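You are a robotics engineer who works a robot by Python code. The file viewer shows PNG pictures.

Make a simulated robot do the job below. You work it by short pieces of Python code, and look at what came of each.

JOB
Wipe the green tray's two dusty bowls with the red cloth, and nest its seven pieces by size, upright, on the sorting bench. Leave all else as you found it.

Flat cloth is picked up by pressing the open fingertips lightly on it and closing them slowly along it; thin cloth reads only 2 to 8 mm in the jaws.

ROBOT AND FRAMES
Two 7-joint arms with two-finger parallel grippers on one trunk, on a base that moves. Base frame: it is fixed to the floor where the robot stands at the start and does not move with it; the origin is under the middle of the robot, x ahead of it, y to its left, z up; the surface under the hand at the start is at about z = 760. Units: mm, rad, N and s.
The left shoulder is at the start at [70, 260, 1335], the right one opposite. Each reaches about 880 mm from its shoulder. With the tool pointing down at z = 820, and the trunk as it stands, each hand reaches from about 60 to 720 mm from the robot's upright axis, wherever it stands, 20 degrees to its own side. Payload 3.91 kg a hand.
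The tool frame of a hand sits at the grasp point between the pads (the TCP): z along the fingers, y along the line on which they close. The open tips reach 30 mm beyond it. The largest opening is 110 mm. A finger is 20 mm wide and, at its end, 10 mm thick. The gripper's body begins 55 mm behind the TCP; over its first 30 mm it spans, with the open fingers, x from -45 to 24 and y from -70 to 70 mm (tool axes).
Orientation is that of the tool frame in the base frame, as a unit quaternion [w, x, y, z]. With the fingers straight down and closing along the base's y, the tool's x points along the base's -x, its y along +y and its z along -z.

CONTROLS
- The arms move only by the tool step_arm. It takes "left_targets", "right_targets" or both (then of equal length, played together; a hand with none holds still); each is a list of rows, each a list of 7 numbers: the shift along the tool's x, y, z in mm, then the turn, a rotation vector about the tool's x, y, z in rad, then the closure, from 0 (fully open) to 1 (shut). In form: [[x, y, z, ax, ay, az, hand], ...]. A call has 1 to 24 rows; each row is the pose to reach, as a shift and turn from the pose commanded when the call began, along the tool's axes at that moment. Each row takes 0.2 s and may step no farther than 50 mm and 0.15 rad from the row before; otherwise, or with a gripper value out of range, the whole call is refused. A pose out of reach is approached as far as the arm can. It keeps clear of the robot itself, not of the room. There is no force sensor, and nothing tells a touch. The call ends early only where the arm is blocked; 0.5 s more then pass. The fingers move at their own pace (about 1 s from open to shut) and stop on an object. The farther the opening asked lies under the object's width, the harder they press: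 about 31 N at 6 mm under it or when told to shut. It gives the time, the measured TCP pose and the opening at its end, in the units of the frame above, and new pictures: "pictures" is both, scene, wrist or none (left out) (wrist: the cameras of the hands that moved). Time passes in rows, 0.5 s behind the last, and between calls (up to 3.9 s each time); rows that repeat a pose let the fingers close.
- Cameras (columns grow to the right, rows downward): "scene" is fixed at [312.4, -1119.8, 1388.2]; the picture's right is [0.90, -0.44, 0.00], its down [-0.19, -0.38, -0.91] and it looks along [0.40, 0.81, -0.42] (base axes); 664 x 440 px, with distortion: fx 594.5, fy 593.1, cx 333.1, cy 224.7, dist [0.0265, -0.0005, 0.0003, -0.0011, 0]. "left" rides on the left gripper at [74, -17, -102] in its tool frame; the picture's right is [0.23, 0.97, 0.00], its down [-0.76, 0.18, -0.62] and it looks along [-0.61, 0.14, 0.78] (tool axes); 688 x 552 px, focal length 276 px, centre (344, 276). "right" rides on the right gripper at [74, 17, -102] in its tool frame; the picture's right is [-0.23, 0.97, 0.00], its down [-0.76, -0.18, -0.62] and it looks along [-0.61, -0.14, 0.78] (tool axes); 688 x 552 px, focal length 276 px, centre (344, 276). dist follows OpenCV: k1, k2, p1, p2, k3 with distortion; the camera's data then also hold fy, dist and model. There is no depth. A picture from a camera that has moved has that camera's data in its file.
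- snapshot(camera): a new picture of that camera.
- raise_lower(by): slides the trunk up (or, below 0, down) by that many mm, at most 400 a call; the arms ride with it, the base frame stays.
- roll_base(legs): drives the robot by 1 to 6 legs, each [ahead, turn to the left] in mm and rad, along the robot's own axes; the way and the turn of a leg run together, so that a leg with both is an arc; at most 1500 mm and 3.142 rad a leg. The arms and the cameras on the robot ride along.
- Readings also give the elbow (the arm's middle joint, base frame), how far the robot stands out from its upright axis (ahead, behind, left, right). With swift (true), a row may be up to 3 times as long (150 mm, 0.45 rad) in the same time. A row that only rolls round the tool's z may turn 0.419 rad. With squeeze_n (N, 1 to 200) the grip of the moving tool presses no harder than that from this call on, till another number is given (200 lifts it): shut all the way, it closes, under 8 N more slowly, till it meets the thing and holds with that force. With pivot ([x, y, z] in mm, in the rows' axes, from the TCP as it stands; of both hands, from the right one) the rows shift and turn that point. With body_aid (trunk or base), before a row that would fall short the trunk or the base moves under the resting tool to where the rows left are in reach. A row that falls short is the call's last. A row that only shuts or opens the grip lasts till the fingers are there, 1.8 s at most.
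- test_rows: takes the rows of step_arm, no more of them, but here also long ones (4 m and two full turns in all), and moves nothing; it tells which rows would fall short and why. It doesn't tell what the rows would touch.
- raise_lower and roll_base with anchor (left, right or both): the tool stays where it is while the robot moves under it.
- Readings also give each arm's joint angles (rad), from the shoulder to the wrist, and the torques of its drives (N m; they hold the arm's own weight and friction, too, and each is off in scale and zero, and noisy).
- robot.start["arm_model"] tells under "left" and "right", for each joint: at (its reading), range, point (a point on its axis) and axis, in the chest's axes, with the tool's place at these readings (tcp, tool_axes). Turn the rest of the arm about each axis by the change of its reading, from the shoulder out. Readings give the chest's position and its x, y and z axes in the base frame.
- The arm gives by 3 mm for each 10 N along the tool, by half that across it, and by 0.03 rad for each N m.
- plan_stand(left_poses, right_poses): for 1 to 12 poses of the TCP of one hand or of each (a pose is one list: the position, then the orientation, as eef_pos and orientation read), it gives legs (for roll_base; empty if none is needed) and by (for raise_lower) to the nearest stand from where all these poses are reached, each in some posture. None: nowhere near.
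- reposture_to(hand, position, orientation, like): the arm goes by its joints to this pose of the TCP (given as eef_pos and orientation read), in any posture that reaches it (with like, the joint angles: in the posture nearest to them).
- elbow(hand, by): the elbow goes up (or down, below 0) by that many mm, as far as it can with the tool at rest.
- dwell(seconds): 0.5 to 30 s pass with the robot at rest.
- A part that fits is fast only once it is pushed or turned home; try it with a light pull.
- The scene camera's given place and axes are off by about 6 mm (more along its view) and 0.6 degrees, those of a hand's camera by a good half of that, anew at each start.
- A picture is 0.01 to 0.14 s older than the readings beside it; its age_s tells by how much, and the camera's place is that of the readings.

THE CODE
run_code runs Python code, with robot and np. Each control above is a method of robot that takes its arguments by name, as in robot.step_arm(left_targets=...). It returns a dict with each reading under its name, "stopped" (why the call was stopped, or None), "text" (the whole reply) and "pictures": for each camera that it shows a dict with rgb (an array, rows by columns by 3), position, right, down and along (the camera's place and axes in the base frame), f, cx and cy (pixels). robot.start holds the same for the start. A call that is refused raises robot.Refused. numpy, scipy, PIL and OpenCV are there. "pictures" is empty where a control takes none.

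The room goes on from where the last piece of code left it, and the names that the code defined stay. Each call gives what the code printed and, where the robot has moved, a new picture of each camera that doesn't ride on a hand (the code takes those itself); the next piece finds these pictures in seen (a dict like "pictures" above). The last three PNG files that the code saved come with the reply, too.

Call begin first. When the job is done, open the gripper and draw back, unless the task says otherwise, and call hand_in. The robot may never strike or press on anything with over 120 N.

Request:
begin()

```text
The code runs in /workdir/runs/start0.
time: 0.0
left_eef_pos: [526.4, 54.9, 921.5]
left_orientation: [-0.001, 0.001, 1.0, 0.0]
left_gripper_width: 110.1
left_joint angles: [0.438, -0.188, -0.382, 1.522, -0.002, -1.993, 0.426]
left_joint torques: [12.55, -6.48, 0.52, 9.83, 0.08, 0.09, -0.04]
left_elbow: [254.4, 177.1, 1010.7]
right_eef_pos: [531.0, -363.7, 963.8]
right_orientation: [-0.001, 0.0, 1.0, -0.001]
right_gripper_width: 110.0
right_joint angles: [1.302, 0.796, -1.48, 1.55, -1.463, -0.187, 2.307]
right_joint torques: [21.53, 3.16, 7.89, 0.86, 0.02, 0.13, 0.02]
right_elbow: [347.0, -508.3, 1262.4]
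trunk travel left (down, up): [-845.0, 95.0]
robot x, y, heading: [-4.2, 3.1, 0.005]
stands out: [600.0, 284.0, 326.0, 583.0]
chest position: [4.9, -0.8, 1336.0]
chest axes: [[1.0, 0.0, -0.0041], [0.0, 1.0, 0.0007], [0.0041, -0.0007, 1.0]]
at 0 s; pictures: scene
```

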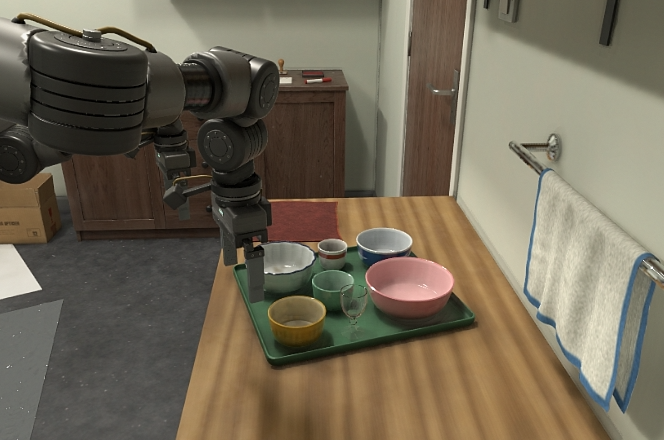

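```python
from PIL import Image
import json
print(robot.start.keys())
print(robot.start['text'])
print(json.dumps(robot.start['arm_model']))
def save(p,name,scale=1):
    im=Image.fromarray(np.asarray(p['rgb']).astype(np.uint8))
    if scale!=1: im=im.resize((int(im.width*scale),int(im.height*scale)),Image.LANCZOS)
    im.save(name)
P={}
for c in ['scene','left','right']:
    r=robot.snapshot(camera=c)
    p=r['pictures'][c]; P[c]=p
    print(c,{k:v for k,v in p.items() if k!='rgb'})
    save(p,c+'.png',2 if c=='scene' else 1.5)
```

```text
dict_keys(['stopped', 'text', 'time', 'left_eef_pos', 'left_orientation', 'left_gripper_width', 'left_joint angles', 'left_joint torques', 'left_elbow', 'right_eef_pos', 'right_orientation', 'right_gripper_width', 'right_joint angles', 'right_joint torques', 'right_elbow', 'trunk travel left (down, up)', 'robot x, y, heading', 'stands out', 'chest position', 'chest axes', 'pictures', 'arm_model'])
time: 0.0
left_eef_pos: [526.4, 54.9, 921.5]
left_orientation: [-0.001, 0.001, 1.0, 0.0]
left_gripper_width: 110.1
left_joint angles: [0.438, -0.188, -0.382, 1.522, -0.002, -1.993, 0.426]
left_joint torques: [12.55, -6.48, 0.52, 9.83, 0.08, 0.09, -0.04]
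left_elbow: [254.4, 177.1, 1010.7]
right_eef_pos: [531.0, -363.7, 963.8]
right_orientation: [-0.001, 0.0, 1.0, -0.001]
right_gripper_width: 110.0
right_joint angles: [1.302, 0.796, -1.48, 1.55, -1.463, -0.187, 2.307]
right_joint torques: [21.53, 3.16, 7.89, 0.86, 0.02, 0.13, 0.02]
right_elbow: [347.0, -508.3, 1262.4]
trunk travel left (down, up): [-845.0, 95.0]
robot x, y, heading: [-4.2, 3.1, 0.005]
stands out: [600.0, 284.0, 326.0, 583.0]
chest position: [4.9, -0.8, 1336.0]
chest axes: [[1.0, 0.0, -0.0041], [0.0, 1.0, 0.0007], [0.0041, -0.0007, 1.0]]
{"left": {"at": [0.43755, -0.18902, -0.38293, 1.52263, -0.0014, -1.99386, 0.42586], "range": [[-1.15192, 2.96706], [-0.40143, 2.56563], [-2.56563, 2.56563], [0.03491, 2.51327], [-1.46608, 1.46608], [-2.00713, 2.00713], [-3.00197, 3.00197]], "point": [[64.6, 188.7, -0.5], [64.6, 261.1, -0.6], [112.2, 239.7, -101.4], [248.5, 178.4, -322.3], [452.4, 86.0, -253.7], [516.6, 56.8, -221.4], [517.0, 56.8, -276.4]], "axis": [[0.0, -1.0, 0.0007], [0.904, 0.0003, 0.4274], [-0.4198, 0.1885, 0.8878], [-0.4122, -0.9111, -0.0015], [-0.3804, 0.1706, 0.909], [-0.4133, -0.9106, -0.0021], [-0.0072, 0.001, 1.0]], "slides": [false, false, false, false, false, false, false], "tcp": [517.9, 56.6, -411.4], "tool_axes": [[-1.0, 0.0002, -0.0072], [0.0002, 1.0, -0.001], [0.0072, -0.001, -1.0]]}, "right": {"at": [1.30184, 0.79587, -1.47952, 1.55003, -1.46206, -0.18658, 2.30663], "range": [[-1.15192, 2.96706], [-0.40143, 2.56563], [-2.56563, 2.56563], [0.03491, 2.51327], [-1.46608, 1.46608], [-2.00713, 2.00713], [-3.00197, 3.00197]], "point": [[64.6, -186.9, -0.3], [64.6, -259.2, -0.2], [141.2, -340.4, -20.9], [342.1, -508.0, -72.4], [530.7, -372.5, -101.8], [521.6, -361.9, -178.0], [521.9, -361.9, -233.0]], "axis": [[0.0, -1.0, 0.0007], [-0.2617, -0.0007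, -0.9651], [0.6753, -0.7146, -0.1826], [0.1978, -0.0631, 0.9782], [0.6603, -0.729, -0.1805], [0.7417, 0.6708, 0.0042], [0.0065, -0.001, -1.0]], "slides": [false, false, false, false, false, false, false], "tcp": [522.8, -362.0, -368.0], "tool_axes": [[-1.0, 0.0006, -0.0065], [0.0006, 1.0, -0.0009], [0.0065, -0.001, -1.0]]}}
scene {'position': array([  312.4, -1119.8,  1388.2]), 'right': array([ 0.8987, -0.4386,  0.    ]), 'down': array([-0.1864, -0.3819, -0.9052]), 'along': array([ 0.397 ,  0.8135, -0.425 ]), 'f': 594.5, 'cx': 333.1, 'cy': 224.7, 'fy': 593.1, 'dist': array([ 0.0265, -0.0005,  0.0003, -0.0011,  0.    ]), 'model': 'radial', 'age_s': 0.074}
left {'position': array([ 451.5,   38.1, 1024. ]), 'right': array([-0.2261,  0.9741,  0.002 ]), 'down': array([0.7631, 0.1758, 0.6219]), 'along': array([ 0.6054,  0.142 , -0.7832]), 'f': 276.5, 'cx': 344.0, 'cy': 276.0, 'age_s': 0.039}
right {'position': array([ 456.3, -345.6, 1065.7]), 'right': array([2.276e-01, 9.738e-01, 3.000e-04]), 'down': array([ 0.7633, -0.1786,  0.6209]), 'along': array([ 0.6047, -0.141 , -0.7839]), 'f': 276.5, 'cx': 344.0, 'cy': 276.0, 'age_s': 0.027}
at 0 s; pictures: scene.png, left.png, right.png
```

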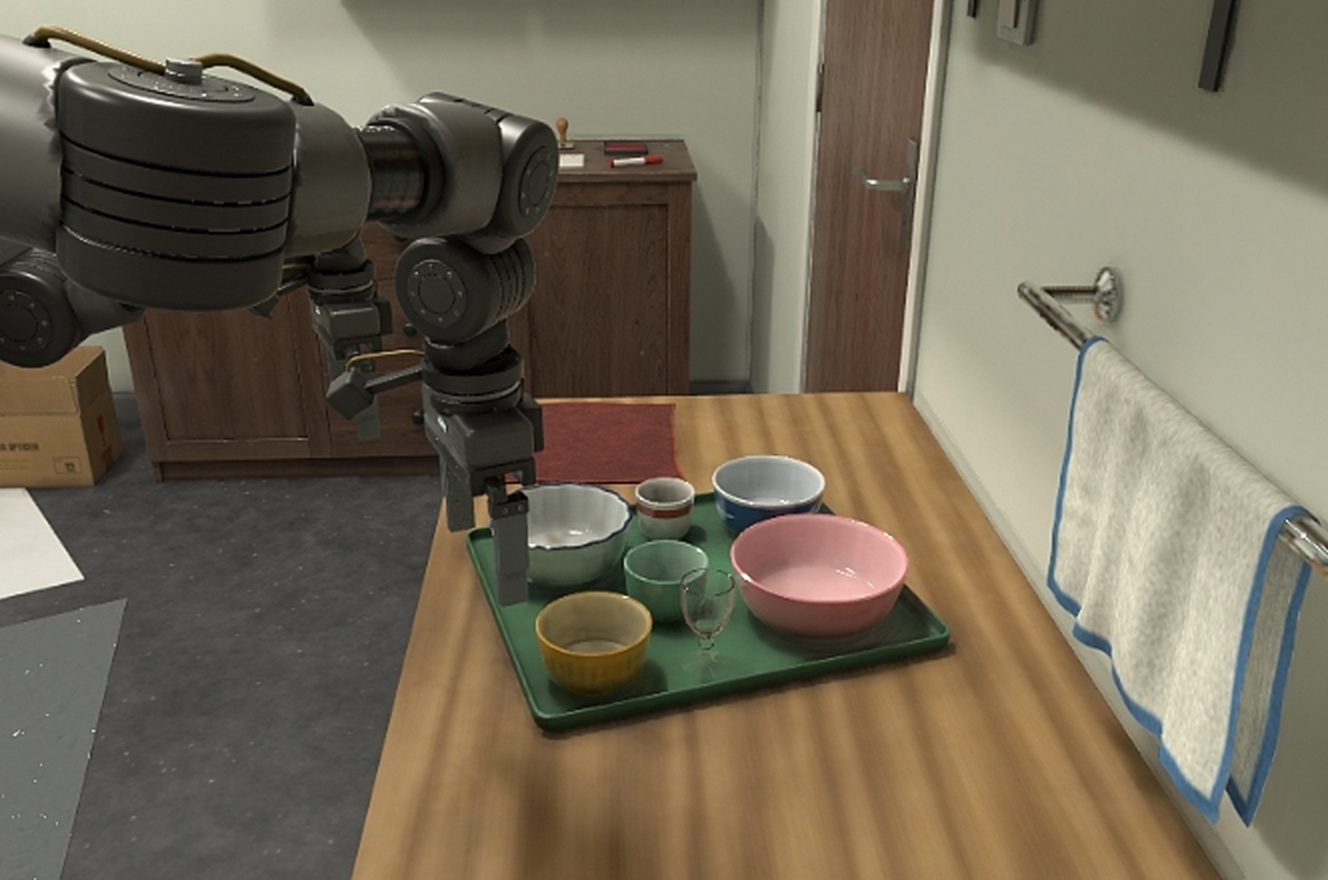

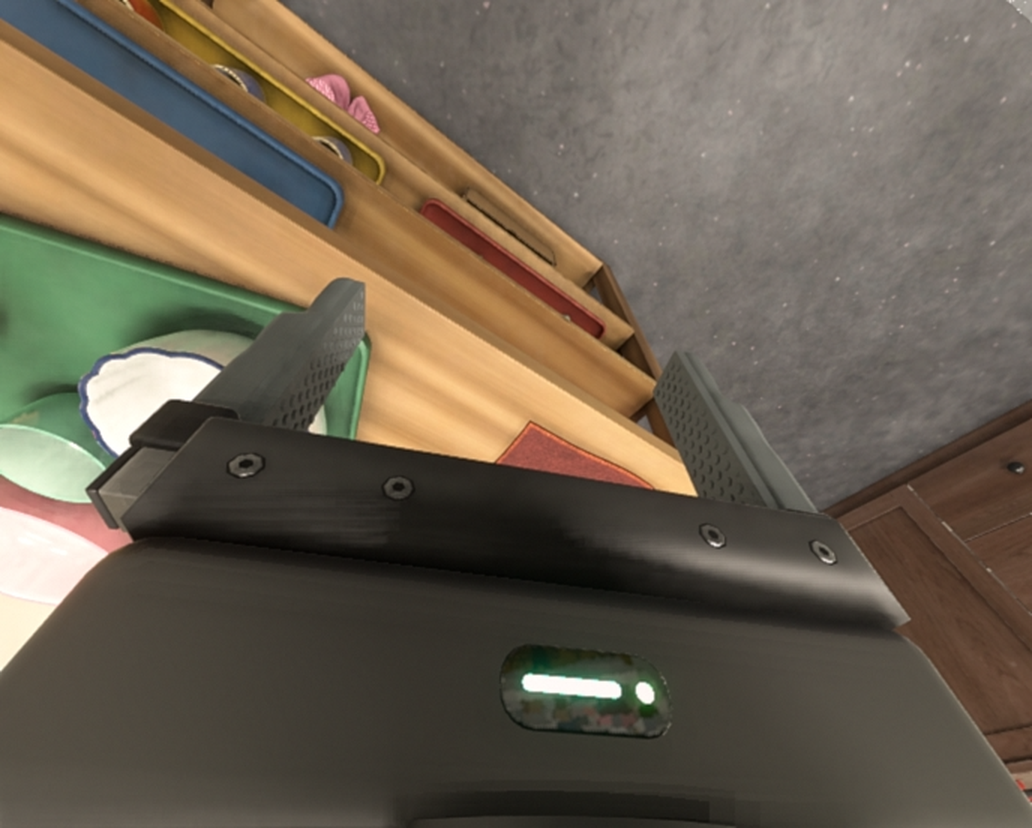

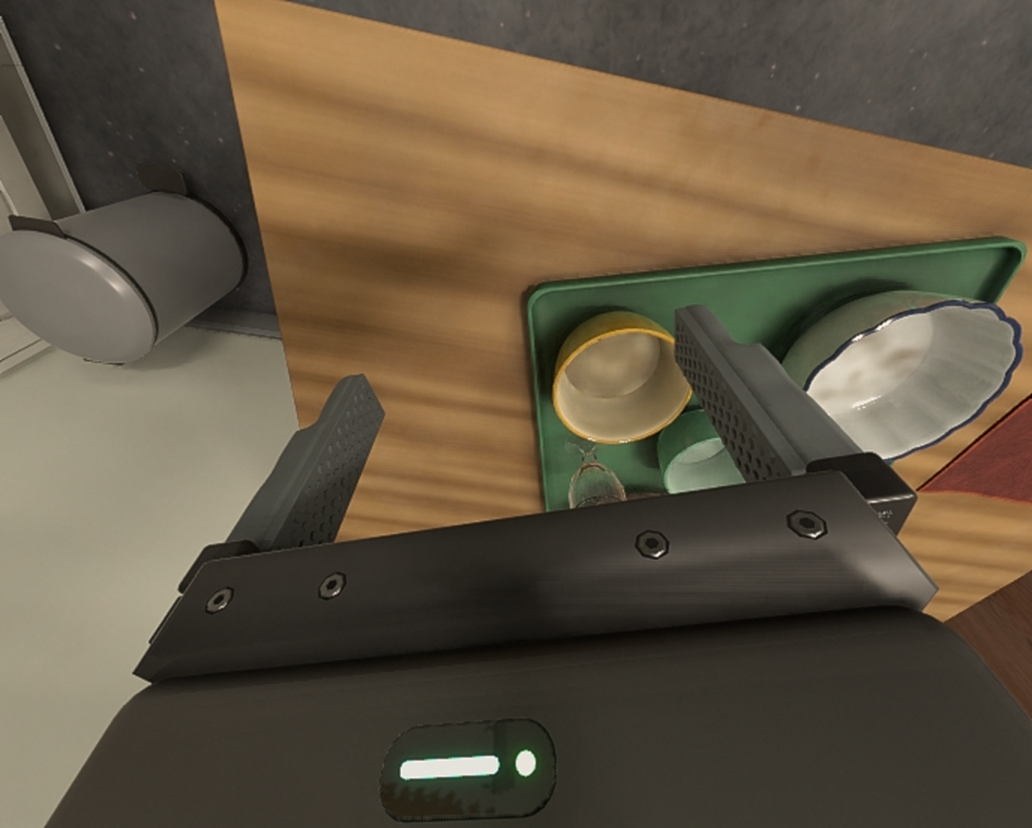

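```python
import cv2
from scipy.spatial.transform import Rotation as Rot
def ray(p,u,v):
    fy=p.get('fy',p['f'])
    if 'dist' in p:
        K=np.array([[p['f'],0,p['cx']],[0,fy,p['cy']],[0,0,1]])
        x,y=cv2.undistortPoints(np.array([[[u,v]]],float),K,np.array(p['dist']))[0,0]
    else:
        x=(u-p['cx'])/p['f']; y=(v-p['cy'])/fy
    d=np.array(p['along'])+x*np.array(p['right'])+y*np.array(p['down'])
    return d/np.linalg.norm(d)
def unproj(p,u,v,z):
    d=ray(p,u,v); o=np.array(p['position'])
    return o+d*(z-o[2])/d[2]
def proj(p,X):
    X=np.atleast_2d(np.array(X,float))-np.array(p['position'])
    c=np.stack([X@p['right'],X@p['down'],X@p['along']],1)
    x=c[:,0]/c[:,2]; y=c[:,1]/c[:,2]
    if 'dist' in p:
        k1,k2,p1,p2,k3=p['dist']; r2=x*x+y*y; s=1+k1*r2+k2*r2**2+k3*r2**3
        x,y=x*s+2*p1*x*y+p2*(r2+2*x*x), y*s+p1*(r2+2*y*y)+2*p2*x*y
    return np.stack([p['cx']+p['f']*x,p['cy']+p.get('fy',p['f'])*y],1)
def crop(p,box,name,scale=4):
    im=Image.fromarray(np.asarray(p['rgb']).astype(np.uint8)).crop(box)
    im.resize((int(im.width*scale),int(im.height*scale)),Image.BICUBIC).save(name)
np.set_printoptions(precision=2,suppress=True,linewidth=150)
s=P['scene']
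for n,(u,v) in dict(bench_far_right=(455,196),bench_left_edge1=(177,439),bench_left_edge2=(220,250),bench_right=(620,439),tray1=(270,365),tray2=(476,322),tray3=(233,268),cloth1=(338,201),cloth2=(342,241)).items():
    print(n,unproj(s,u,v,760))
r=P['right']
for n,(u,v) in dict(bench_c=(144,0),e2=(200,280),e3=(687,113),t1=(351,190),t2=(684,158)).items():
    print(n,unproj(r,u,v,760))
for n,(u,v,z) in dict(yellow=(297,311,820),green=(333,282,820),pink=(410,277,830),white=(282,257,830),blue=(384,240,820),cup=(332,246,820),glass=(354,290,860)).items():
    print(n,unproj(s,u,v,z))
crop(s,(220,190,490,380),'a.png',5)
```

```text
bench_far_right [1284.99  103.06  760.  ]
bench_left_edge1 [ 392.54 -457.54  760.  ]
bench_left_edge2 [608.34  73.51 760.  ]
bench_right [ 950.17 -728.48  760.  ]
tray1 [ 566.07 -362.62  760.  ]
tray2 [ 950.45 -412.16  760.  ]
tray3 [609.64 -20.24 760.  ]
cloth1 [977.81 213.32 760.  ]
cloth2 [878.4   -7.67 760.  ]
bench_c [ 386.22 -490.86  760.  ]
e2 [ 652.41 -602.26  760.  ]
e3 [572.53 -33.85 760.  ]
t1 [ 573.03 -364.62  760.  ]
t2 [619.23 -15.37 760.  ]
yellow [ 634.38 -318.85  820.  ]
green [ 732.49 -258.57  820.  ]
pink [ 861.77 -320.16  830.  ]
white [ 676.85 -142.46  830.  ]
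blue [ 906.95 -148.91  820.  ]
cup [ 795.08 -125.5   820.  ]
glass [ 723.26 -358.6   860.  ]
at 0 s; pictures: a.png
```

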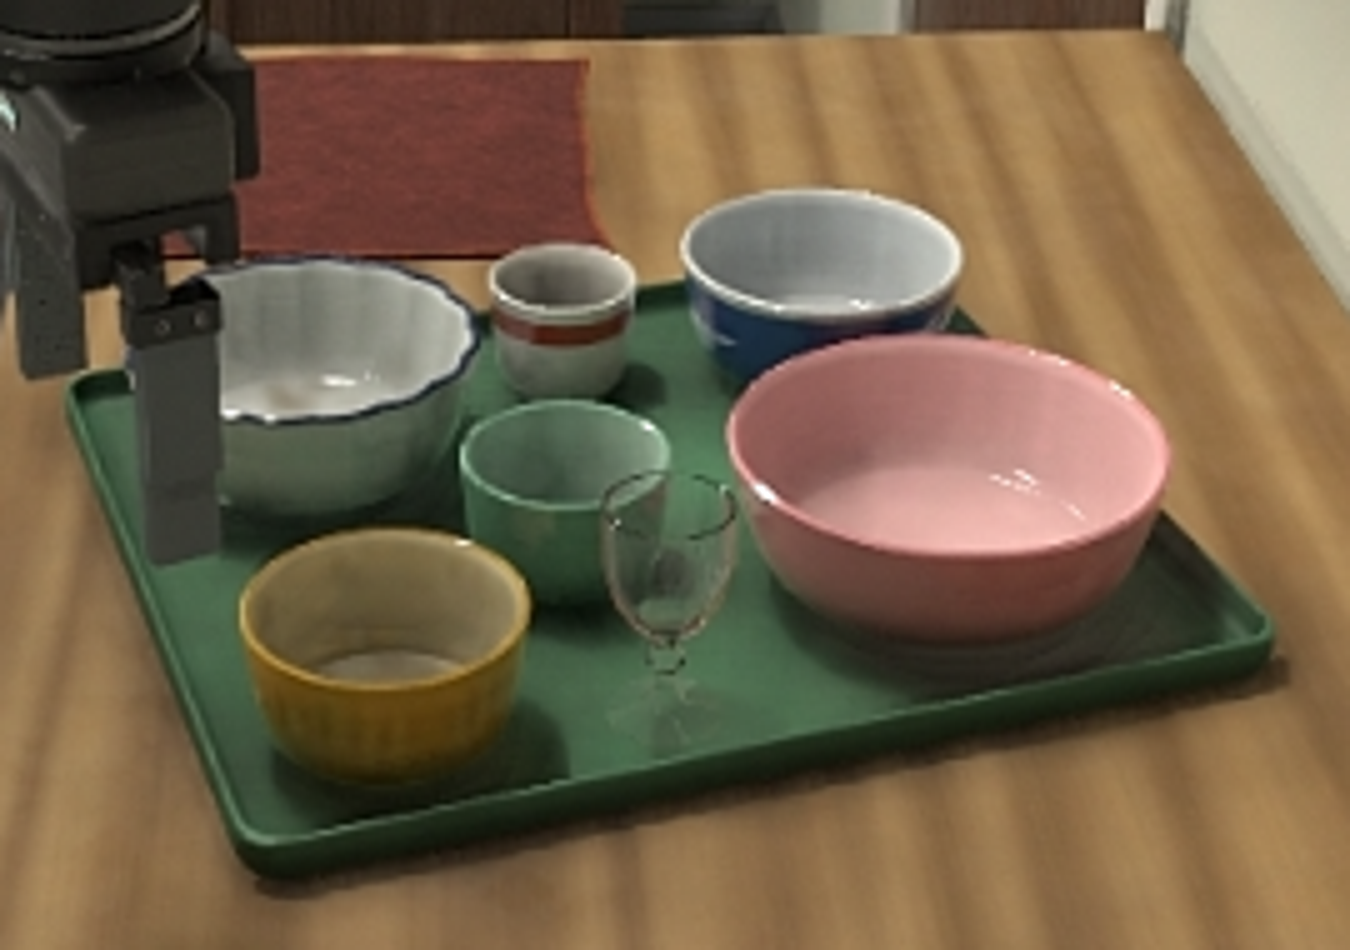

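```python
R0=np.diag([-1.,1,-1])
def q2R(q): return Rot.from_quat([q[1],q[2],q[3],q[0]]).as_matrix()
def R2q(R):
    x,y,z,w=Rot.from_matrix(R).as_quat(); return [float(w),float(x),float(y),float(z)]
def Rz(a): return Rot.from_euler('z',a,degrees=True).as_matrix()
def Ry(a): return Rot.from_euler('y',a,degrees=True).as_matrix()
def Rx(a): return Rot.from_euler('x',a,degrees=True).as_matrix()
def Rd(yaw,pitch=0,roll=0):
    # pitch>0: fingers lean forward (away from camera side); roll>0: fingers lean to the left
    return Rz(yaw)@Ry(-pitch)@Rx(roll)@R0
last=robot.start
cmd={}; grip={'left':0.,'right':0.}
def meas(h,r=None):
    r=r or last
    return np.array(r[h+'_eef_pos'],float),q2R(r[h+'_orientation'])
def sync(hs=('left','right')):
    for h in hs: cmd[h]=meas(h)
sync()
def upd(r):
    global last
    if 'left_eef_pos' in r and 'right_eef_pos' in r: last=r
    else:
        last={**last,**r}
    if r.get('stopped'): print('STOPPED:',r['stopped'])
    return r
def status(hs=('left','right')):
    for h in hs:
        p,R=meas(h); e=p-cmd[h][0]
        print(h,'p',p,'err',e,'rerr',np.degrees(Rot.from_matrix(R@cmd[h][1].T).as_rotvec()),'w',last[h+'_gripper_width'],'q',np.array(last[h+'_joint angles']),'elb',last[h+'_elbow'])
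def interp(p0,Ra,p1,Rb,step=30,astep=0.1):
    rv=Rot.from_matrix(Ra.T@Rb).as_rotvec()
    n=max(1,int(np.ceil(max(np.linalg.norm(p1-p0)/step,np.linalg.norm(rv)/astep)-1e-6)))
    return [(p0+(p1-p0)*k/n, Ra@Rot.from_rotvec(rv*k/n).as_matrix()) for k in range(1,n+1)]
def mkrows(h,poses,g):
    p0,Ra=cmd[h]
    gs=g if hasattr(g,'__len__') else [g]*len(poses)
    return [[*map(float,Ra.T@(p-p0)),*map(float,Rot.from_matrix(Ra.T@R).as_rotvec()),float(gg)] for (p,R),gg in zip(poses,gs)]
def play(h,poses,g=None,**kw):
    if g is None: g=grip[h]
    gs=list(g) if hasattr(g,'__len__') else [g]*len(poses)
    for i in range(0,len(poses),24):
        ch=poses[i:i+24]
        r=upd(robot.step_arm(**{h+'_targets':mkrows(h,ch,gs[i:i+24])},**kw))
        grip[h]=gs[i:i+24][-1]
        if r.get('stopped'):
            print(r['text']); sync([h]); return False
        cmd[h]=(np.array(ch[-1][0],float),ch[-1][1])
    return True
def move(h,p=None,R=None,g=None,step=30,astep=0.1,d=None,**kw):
    p0,Ra=cmd[h]
    if d is not None: p=p0+np.array(d,float)
    p=p0 if p is None else np.array(p,float); R=Ra if R is None else R
    return play(h,interp(p0,Ra,p,R,step,astep),g,**kw)
def test(h,p,R):
    r=robot.test_rows(**{h+'_targets':mkrows(h,[(np.array(p,float),R)],grip[h])})
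    return r['text']
def snap(c,name=None,scale=1.5):
    p=robot.snapshot(camera=c)['pictures'][c]
    if name: save(p,name,scale)
    return p
print(test('left',[480,120,1050],Rd(0)))
print(test('right',[480,-330,1050],Rd(0)))
```

```text
left hand would fall short: row 1 (row 1: joint 6 at its end (1 is at the shoulder); short by 144.0 mm and 0.0 rad; another posture of the arm reaches the last pose; with body_aid the robot looks for a place from which the rows are in reach)
every row is in reach
at 0 s; pictures: scene
```

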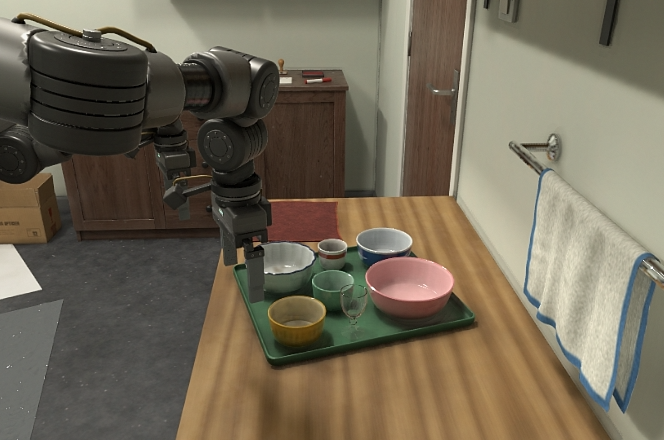

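```python
from scipy.optimize import least_squares
AM=robot.start['arm_model']
def fk_chest(h,q,pts=False):
    m=AM[h]; R=np.eye(3); t=np.zeros(3); out=[]
    for i in range(7):
        a=np.array(m['axis'][i]); a/=np.linalg.norm(a); c=np.array(m['point'][i])
        out.append(R@c+t)
        Ri=Rot.from_rotvec(a*(q[i]-m['at'][i])).as_matrix()
        t=R@(c-Ri@c)+t; R=R@Ri
    p=R@np.array(m['tcp'])+t; Rt=R@np.array(m['tool_axes']).T
    return (p,Rt,out) if pts else (p,Rt)
def chest(): return np.array(last['chest position']),np.array(last['chest axes']).T
def fk(h,q,ch=None):
    c,C=ch or chest(); p,R,o=fk_chest(h,q,True)
    return c+C@p,C@R,[c+C@x for x in o]
def ik(h,p,R,q0=None,ch=None,n=1,w=0.02):
    rng=np.array(AM[h]['range']); mid=rng.mean(1); half=(rng[:,1]-rng[:,0])/2
    res=[]
    for k in range(n):
        qs=np.array(q0) if (q0 is not None and k==0) else mid+half*np.random.uniform(-.8,.8,7)
        qs=np.clip(qs,rng[:,0]+1e-3,rng[:,1]-1e-3)
        def f(q):
            pp,RR,_=fk(h,q,ch)
            return np.r_[(pp-p)/100,Rot.from_matrix(RR@R.T).as_rotvec()*2,w*((q-mid)/half)**3]
        s=least_squares(f,qs,bounds=(rng[:,0],rng[:,1]),max_nfev=60)
        e=np.linalg.norm(s.fun[:6]); marg=np.min(half-abs(s.x-mid))
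        res.append((e,marg,s.x))
    return res
for h in ['left','right']:
    print(fk(h,last[h+'_joint angles'])[0],meas(h)[0])
import time
t=time.time()
for h,p in [('left',[480,120,1050]),('left',[500,150,850]),('right',[500,-150,850]),('left',[600,0,850]),('left',[350,150,850])]:
    print(h,p)
    for e,m,q in ik(h,np.array(p),Rd(0),n=6):
        if e<0.02: print('  ',round(e,3),round(m,2),q,fk(h,q)[2][3])
print(time.time()-t)
```

```text
[521.58  56.84 922.35] [526.4  54.9 921.5]
[ 525.99 -362.92  965.55] [ 531.  -363.7  963.8]
left [480, 120, 1050]
left [500, 150, 850]
   0.0 0.14 [ 0.32 -0.01 -0.42  1.55  0.43 -1.87 -0.01] [214.6  244.95 984.81]
   0.0 0.14 [ 0.32 -0.01 -0.42  1.55  0.43 -1.87 -0.01] [214.6  244.95 984.81]
   0.0 0.14 [ 0.32 -0.01 -0.42  1.55  0.43 -1.87 -0.01] [214.61 244.95 984.81]
   0.0 0.14 [ 0.32 -0.01 -0.42  1.55  0.43 -1.87 -0.01] [214.6  244.95 984.81]
right [500, -150, 850]
   0.0 0.29 [ 1.24  0.31 -1.83  1.44 -1.17 -0.26  2.68] [ 416.68 -347.73 1209.28]
   0.0 0.14 [ 0.32 -0.01 -0.42  1.55  0.43 -1.87 -0.01] [ 214.54 -244.86  984.8 ]
   0.0 0.14 [ 0.32 -0.01 -0.42  1.55  0.43 -1.87 -0.01] [ 214.54 -244.86  984.8 ]
left [600, 0, 850]
   0.0 0.16 [ 0.86 -0.24 -0.39  0.54 -0.78 -1.36  1.21] [ 364.98  157.4  1120.22]
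   0.0 0.16 [ 0.86 -0.24 -0.39  0.54 -0.78 -1.36  1.21] [ 364.96  157.4  1120.2 ]
   0.0 0.16 [ 0.86 -0.24 -0.39  0.54 -0.78 -1.36  1.21] [ 364.98  157.4  1120.23]
left [350, 150, 850]
   0.0 0.05 [ 0.01  0.17 -0.62  2.02  0.41 -1.95  0.25] [100.03 307.95 959.89]
   0.0 0.05 [ 0.01  0.17 -0.62  2.02  0.41 -1.95  0.25] [100.03 307.95 959.89]
2.782188892364502
at 0 s; pictures: none, as the robot has not moved
```

```python
r=upd(robot.raise_lower(by=90)); sync()
r=upd(robot.roll_base(legs=[[0,-0.39]])); sync()
print(r['text'])
pl=snap('left','left.png'); pr=snap('right','right.png')
```

```text
time: 3.4
left_eef_pos: [507.1, -149.4, 1010.7]
left_orientation: [-0.001, 0.197, 0.98, 0.0]
left_gripper_width: 110.1
left_joint angles: [0.436, -0.188, -0.382, 1.524, -0.003, -1.995, 0.428]
left_joint torques: [12.35, -7.13, 0.73, 10.29, 0.0, 0.14, 0.02]
left_elbow: [300.0, 68.7, 1107.4]
right_eef_pos: [351.6, -535.4, 1054.0]
right_orientation: [-0.001, 0.197, 0.98, 0.001]
right_gripper_width: 110.0
right_joint angles: [1.302, 0.796, -1.482, 1.552, -1.461, -0.185, 2.307]
right_joint torques: [22.49, 3.25, 7.75, 0.98, -0.19, 0.0, 0.09]
right_elbow: [121.6, -603.8, 1354.9]
trunk travel left (down, up): [-935.0, 5.0]
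robot x, y, heading: [-1.7, -3.1, -0.393]
stands out: [601.0, 284.0, 328.0, 580.0]
chest position: [7.0, -1.3, 1427.1]
chest axes: [[0.9228, -0.3853, -0.0048], [0.3853, 0.9228, -0.0012], [0.0049, -0.0008, 1.0]]
at 3 s; pictures: scene, left.png, right.png
```

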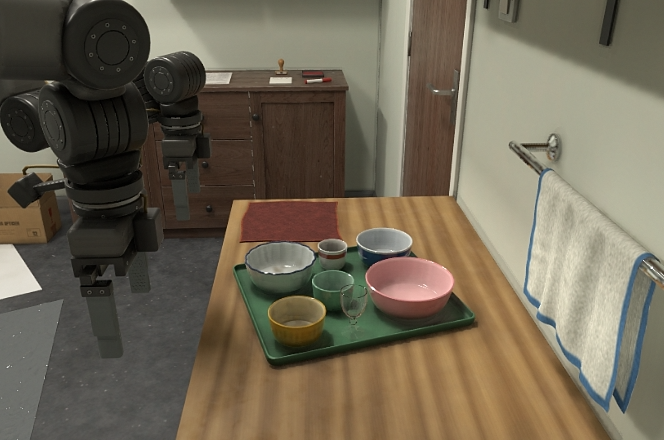

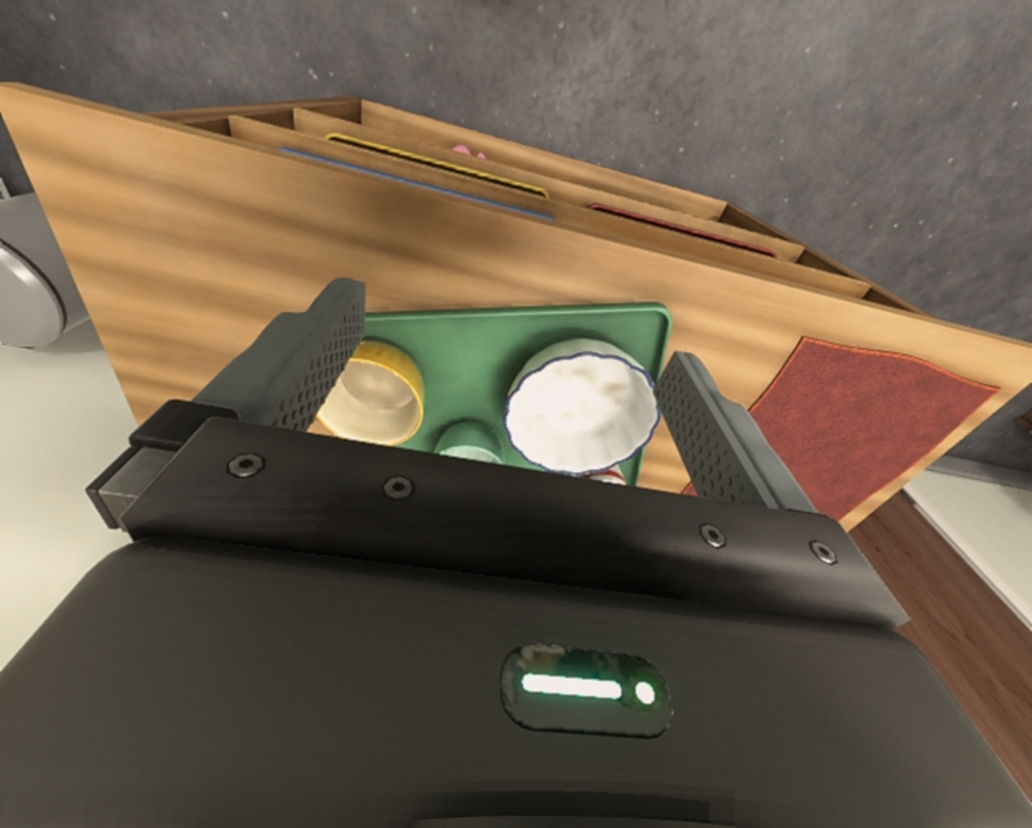

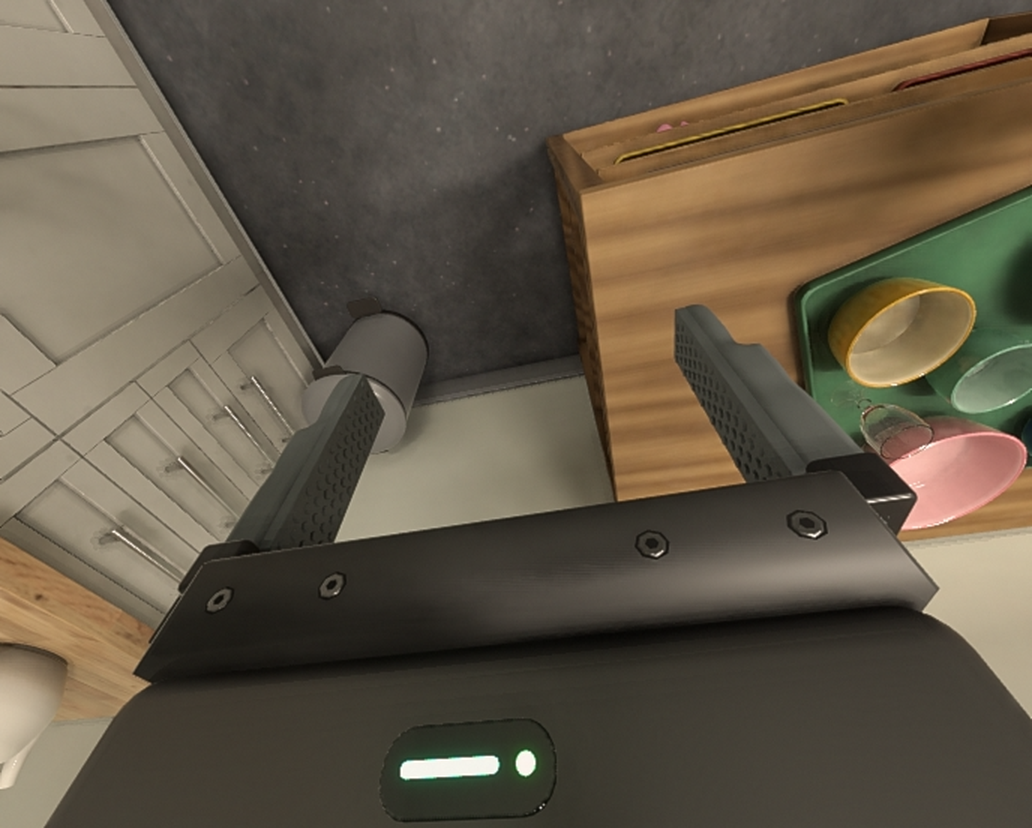

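```python
H=-22.3
RB=Rz(H)
def W(a,b,z): return RB@np.array([a,b,z],float)
def B(p): return RB.T@np.array(p,float)
def Rb(yaw=0,pitch=0,roll=0): return Rd(H+yaw,pitch,roll)
for pp in [(W(430,-250,1000),Rb(0,-15)),(W(430,-250,1000),Rb(0,-10)),(W(400,-250,1000),Rb(0,0))]:
    print(test('right',*pp))
```

```text
every row is in reach
every row is in reach
every row is in reach
at 3 s; pictures: scene
```

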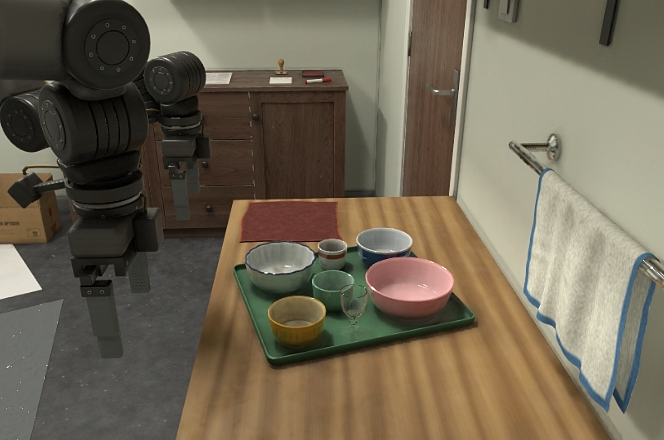

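```python
move('right',W(430,-250,1000),Rb(0,-15)); status()
pr=snap('right','right.png')
print(last['stands out'])
```

```text
left p [ 507.3 -150.9 1011. ] err [ 0.2 -1.5  0.3] rerr [0. 0. 0.] w 110.1 q [ 0.44 -0.19 -0.38  1.52 -0.   -1.99  0.43] elb [300.0, 67.4, 1104.0]
right p [ 300.7 -396.9 1000. ] err [-2.28 -2.43  0.  ] rerr [ 0.03 -0.25 -0.04] w 110.0 q [ 1.39  0.57 -1.9   1.74 -1.28  0.01  2.72] elb [196.6, -560.5, 1357.2]
[577.0, 284.0, 327.0, 517.0]
at 5 s; pictures: scene, right.png
```

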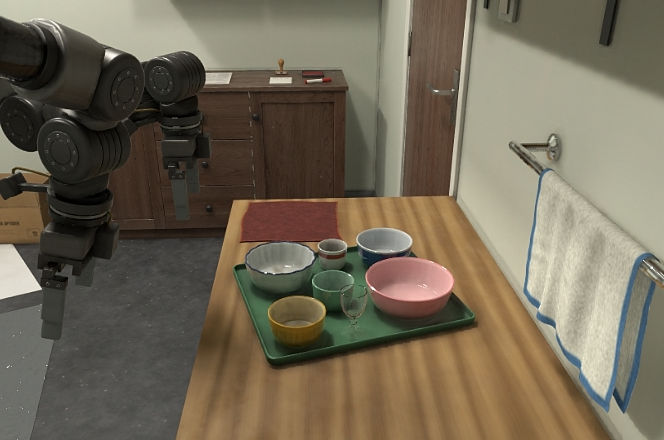

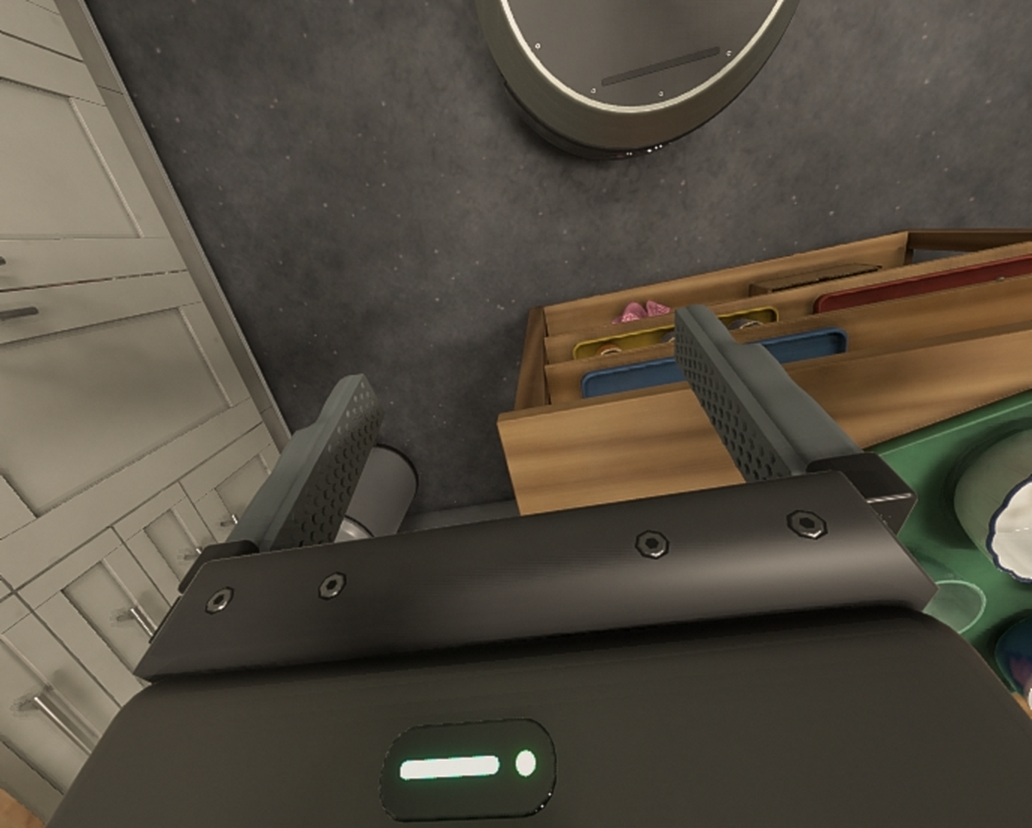

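```python
print(B(unproj(pr,600/1.5,160/1.5,100)), B(unproj(pr,498/1.5,420/1.5,760)),B(unproj(pr,1030/1.5,333/1.5,760)), B(unproj(pr,542/1.5,306/1.5,0)))
move('right',W(450,-300,1040),Rb(0,0))
r=upd(robot.roll_base(legs=[[205,0]])); sync(); status(); print(last['robot x, y, heading'])
pl=snap('left','left.png',2); pr=snap('right','right.png')
```

```text
[282.37 -89.77 100.  ] [ 539.18 -307.35  760.  ] [547.57 137.87 760.  ] [ 567.49 -269.83    0.  ]
left p [ 694.  -229.5 1011.7] err [0. 0. 0.] rerr [0. 0. 0.] w 110.1 q [ 0.44 -0.19 -0.38  1.5  -0.   -1.99  0.42] elb [491.2, -17.5, 1104.3]
right p [ 487.  -529.7 1039.2] err [0. 0. 0.] rerr [0. 0. 0.] w 110.0 q [ 1.48  0.76 -1.91  1.94 -1.22 -0.2   2.72] elb [330.7, -678.4, 1388.6]
[191.0, -83.1, -0.392]
at 9 s; pictures: scene, left.png, right.png
```

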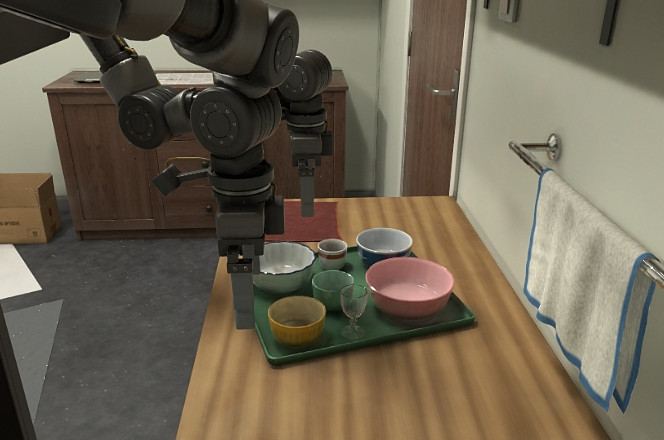

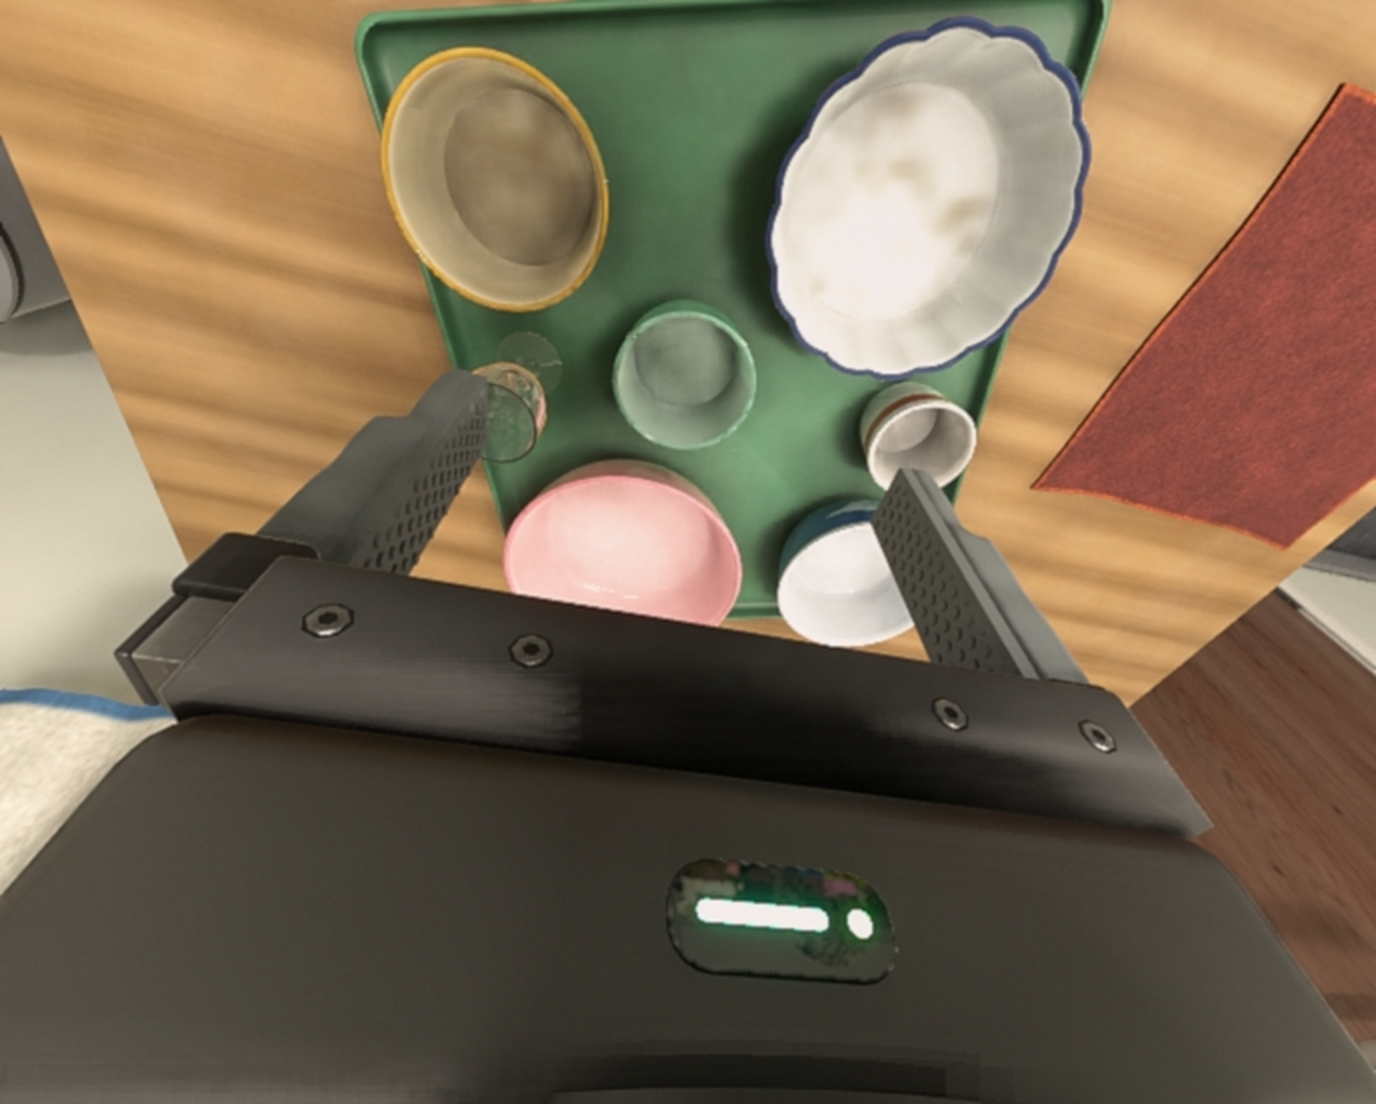

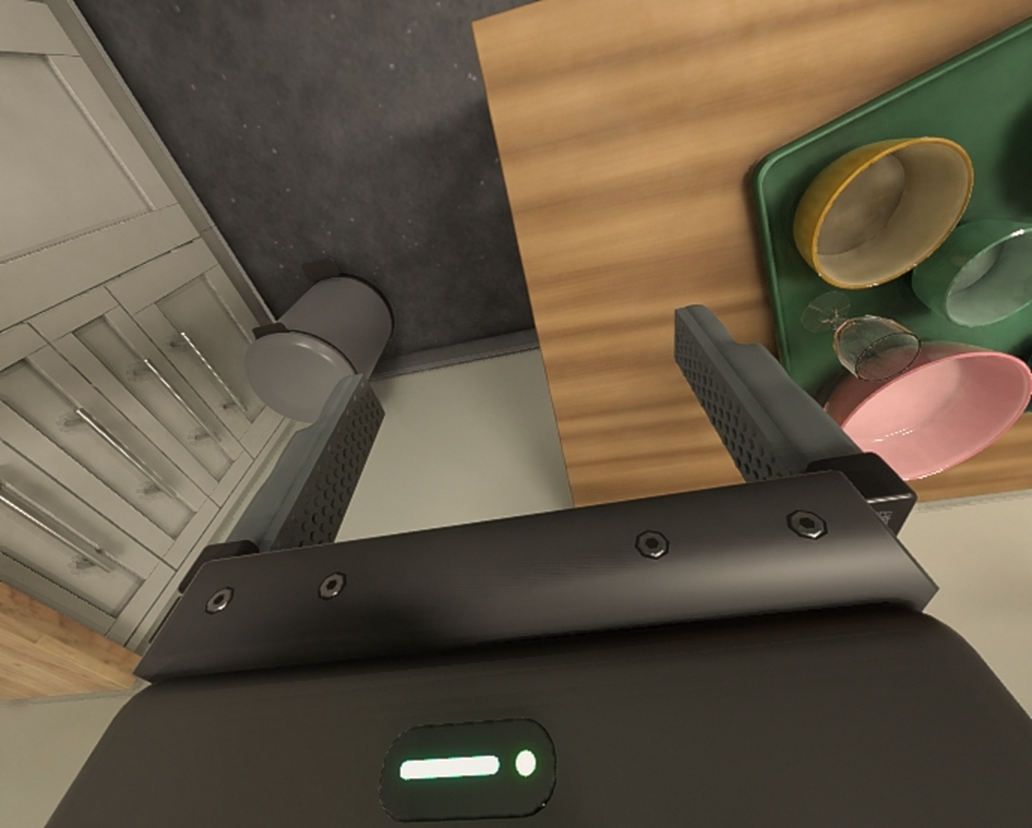

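```python
V=[P['scene'],pl,pr]
ps=snap('scene'); V.append(ps)
for pp in [(W(840,130,960),Rb(0,0)),(W(860,150,970),Rb(0,0)),(W(880,200,970),Rb(0,0)),(W(880,200,970),Rb(0,10)),(W(740,160,960),Rb(0,0))]:
    print(test('left',*pp))
for pp in [(W(840,-60,980),Rb(0,0)),(W(860,-100,980),Rb(0,0)),(W(760,-80,980),Rb(0,0))]:
    print(test('right',*pp))
```

```text
every row is in reach
every row is in reach
every row is in reach
every row is in reach
every row is in reach
every row is in reach
every row is in reach
every row is in reach
at 9 s; pictures: scene
```

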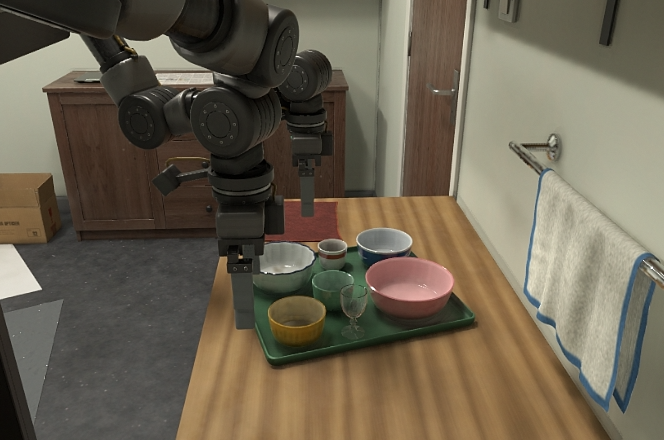

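```python
move('left',W(870,160,970),Rb(0,0)); status(['left']); L1=snap('left','l1.png',2)
move('left',W(720,130,950),Rb(0,0)); status(['left']); L2=snap('left','l2.png',2)
move('left',W(700,420,980),Rb(0,0)); status(['left']); L3=snap('left','l3.png',2)
```

```text
left p [ 866.4 -182.3  966.6] err [ 0.75 -0.21 -3.4 ] rerr [0.11 0.56 0.04] w 110.1 q [ 0.78 -0.11 -0.1   0.81 -0.05 -1.6   0.2 ] elb [604.1, -18.9, 1182.4]
left p [ 716.9 -152.5  948.4] err [ 1.42  0.43 -1.6 ] rerr [-0.09  0.13  0.04] w 110.1 q [ 0.33 -0.09 -0.25  1.52 -0.03 -1.87  0.3 ] elb [478.1, 36.1, 1076.9]
left p [735.7 -96.6 952.7] err [ -71.32 -219.57  -27.3 ] rerr [0.16 0.2  0.04] w 110.1 q [ 0.3  -0.13  0.06  1.58 -0.42 -1.92  0.39] elb [468.1, 35.0, 1077.1]
at 14 s; pictures: scene, l1.png, l2.png, l3.png
```

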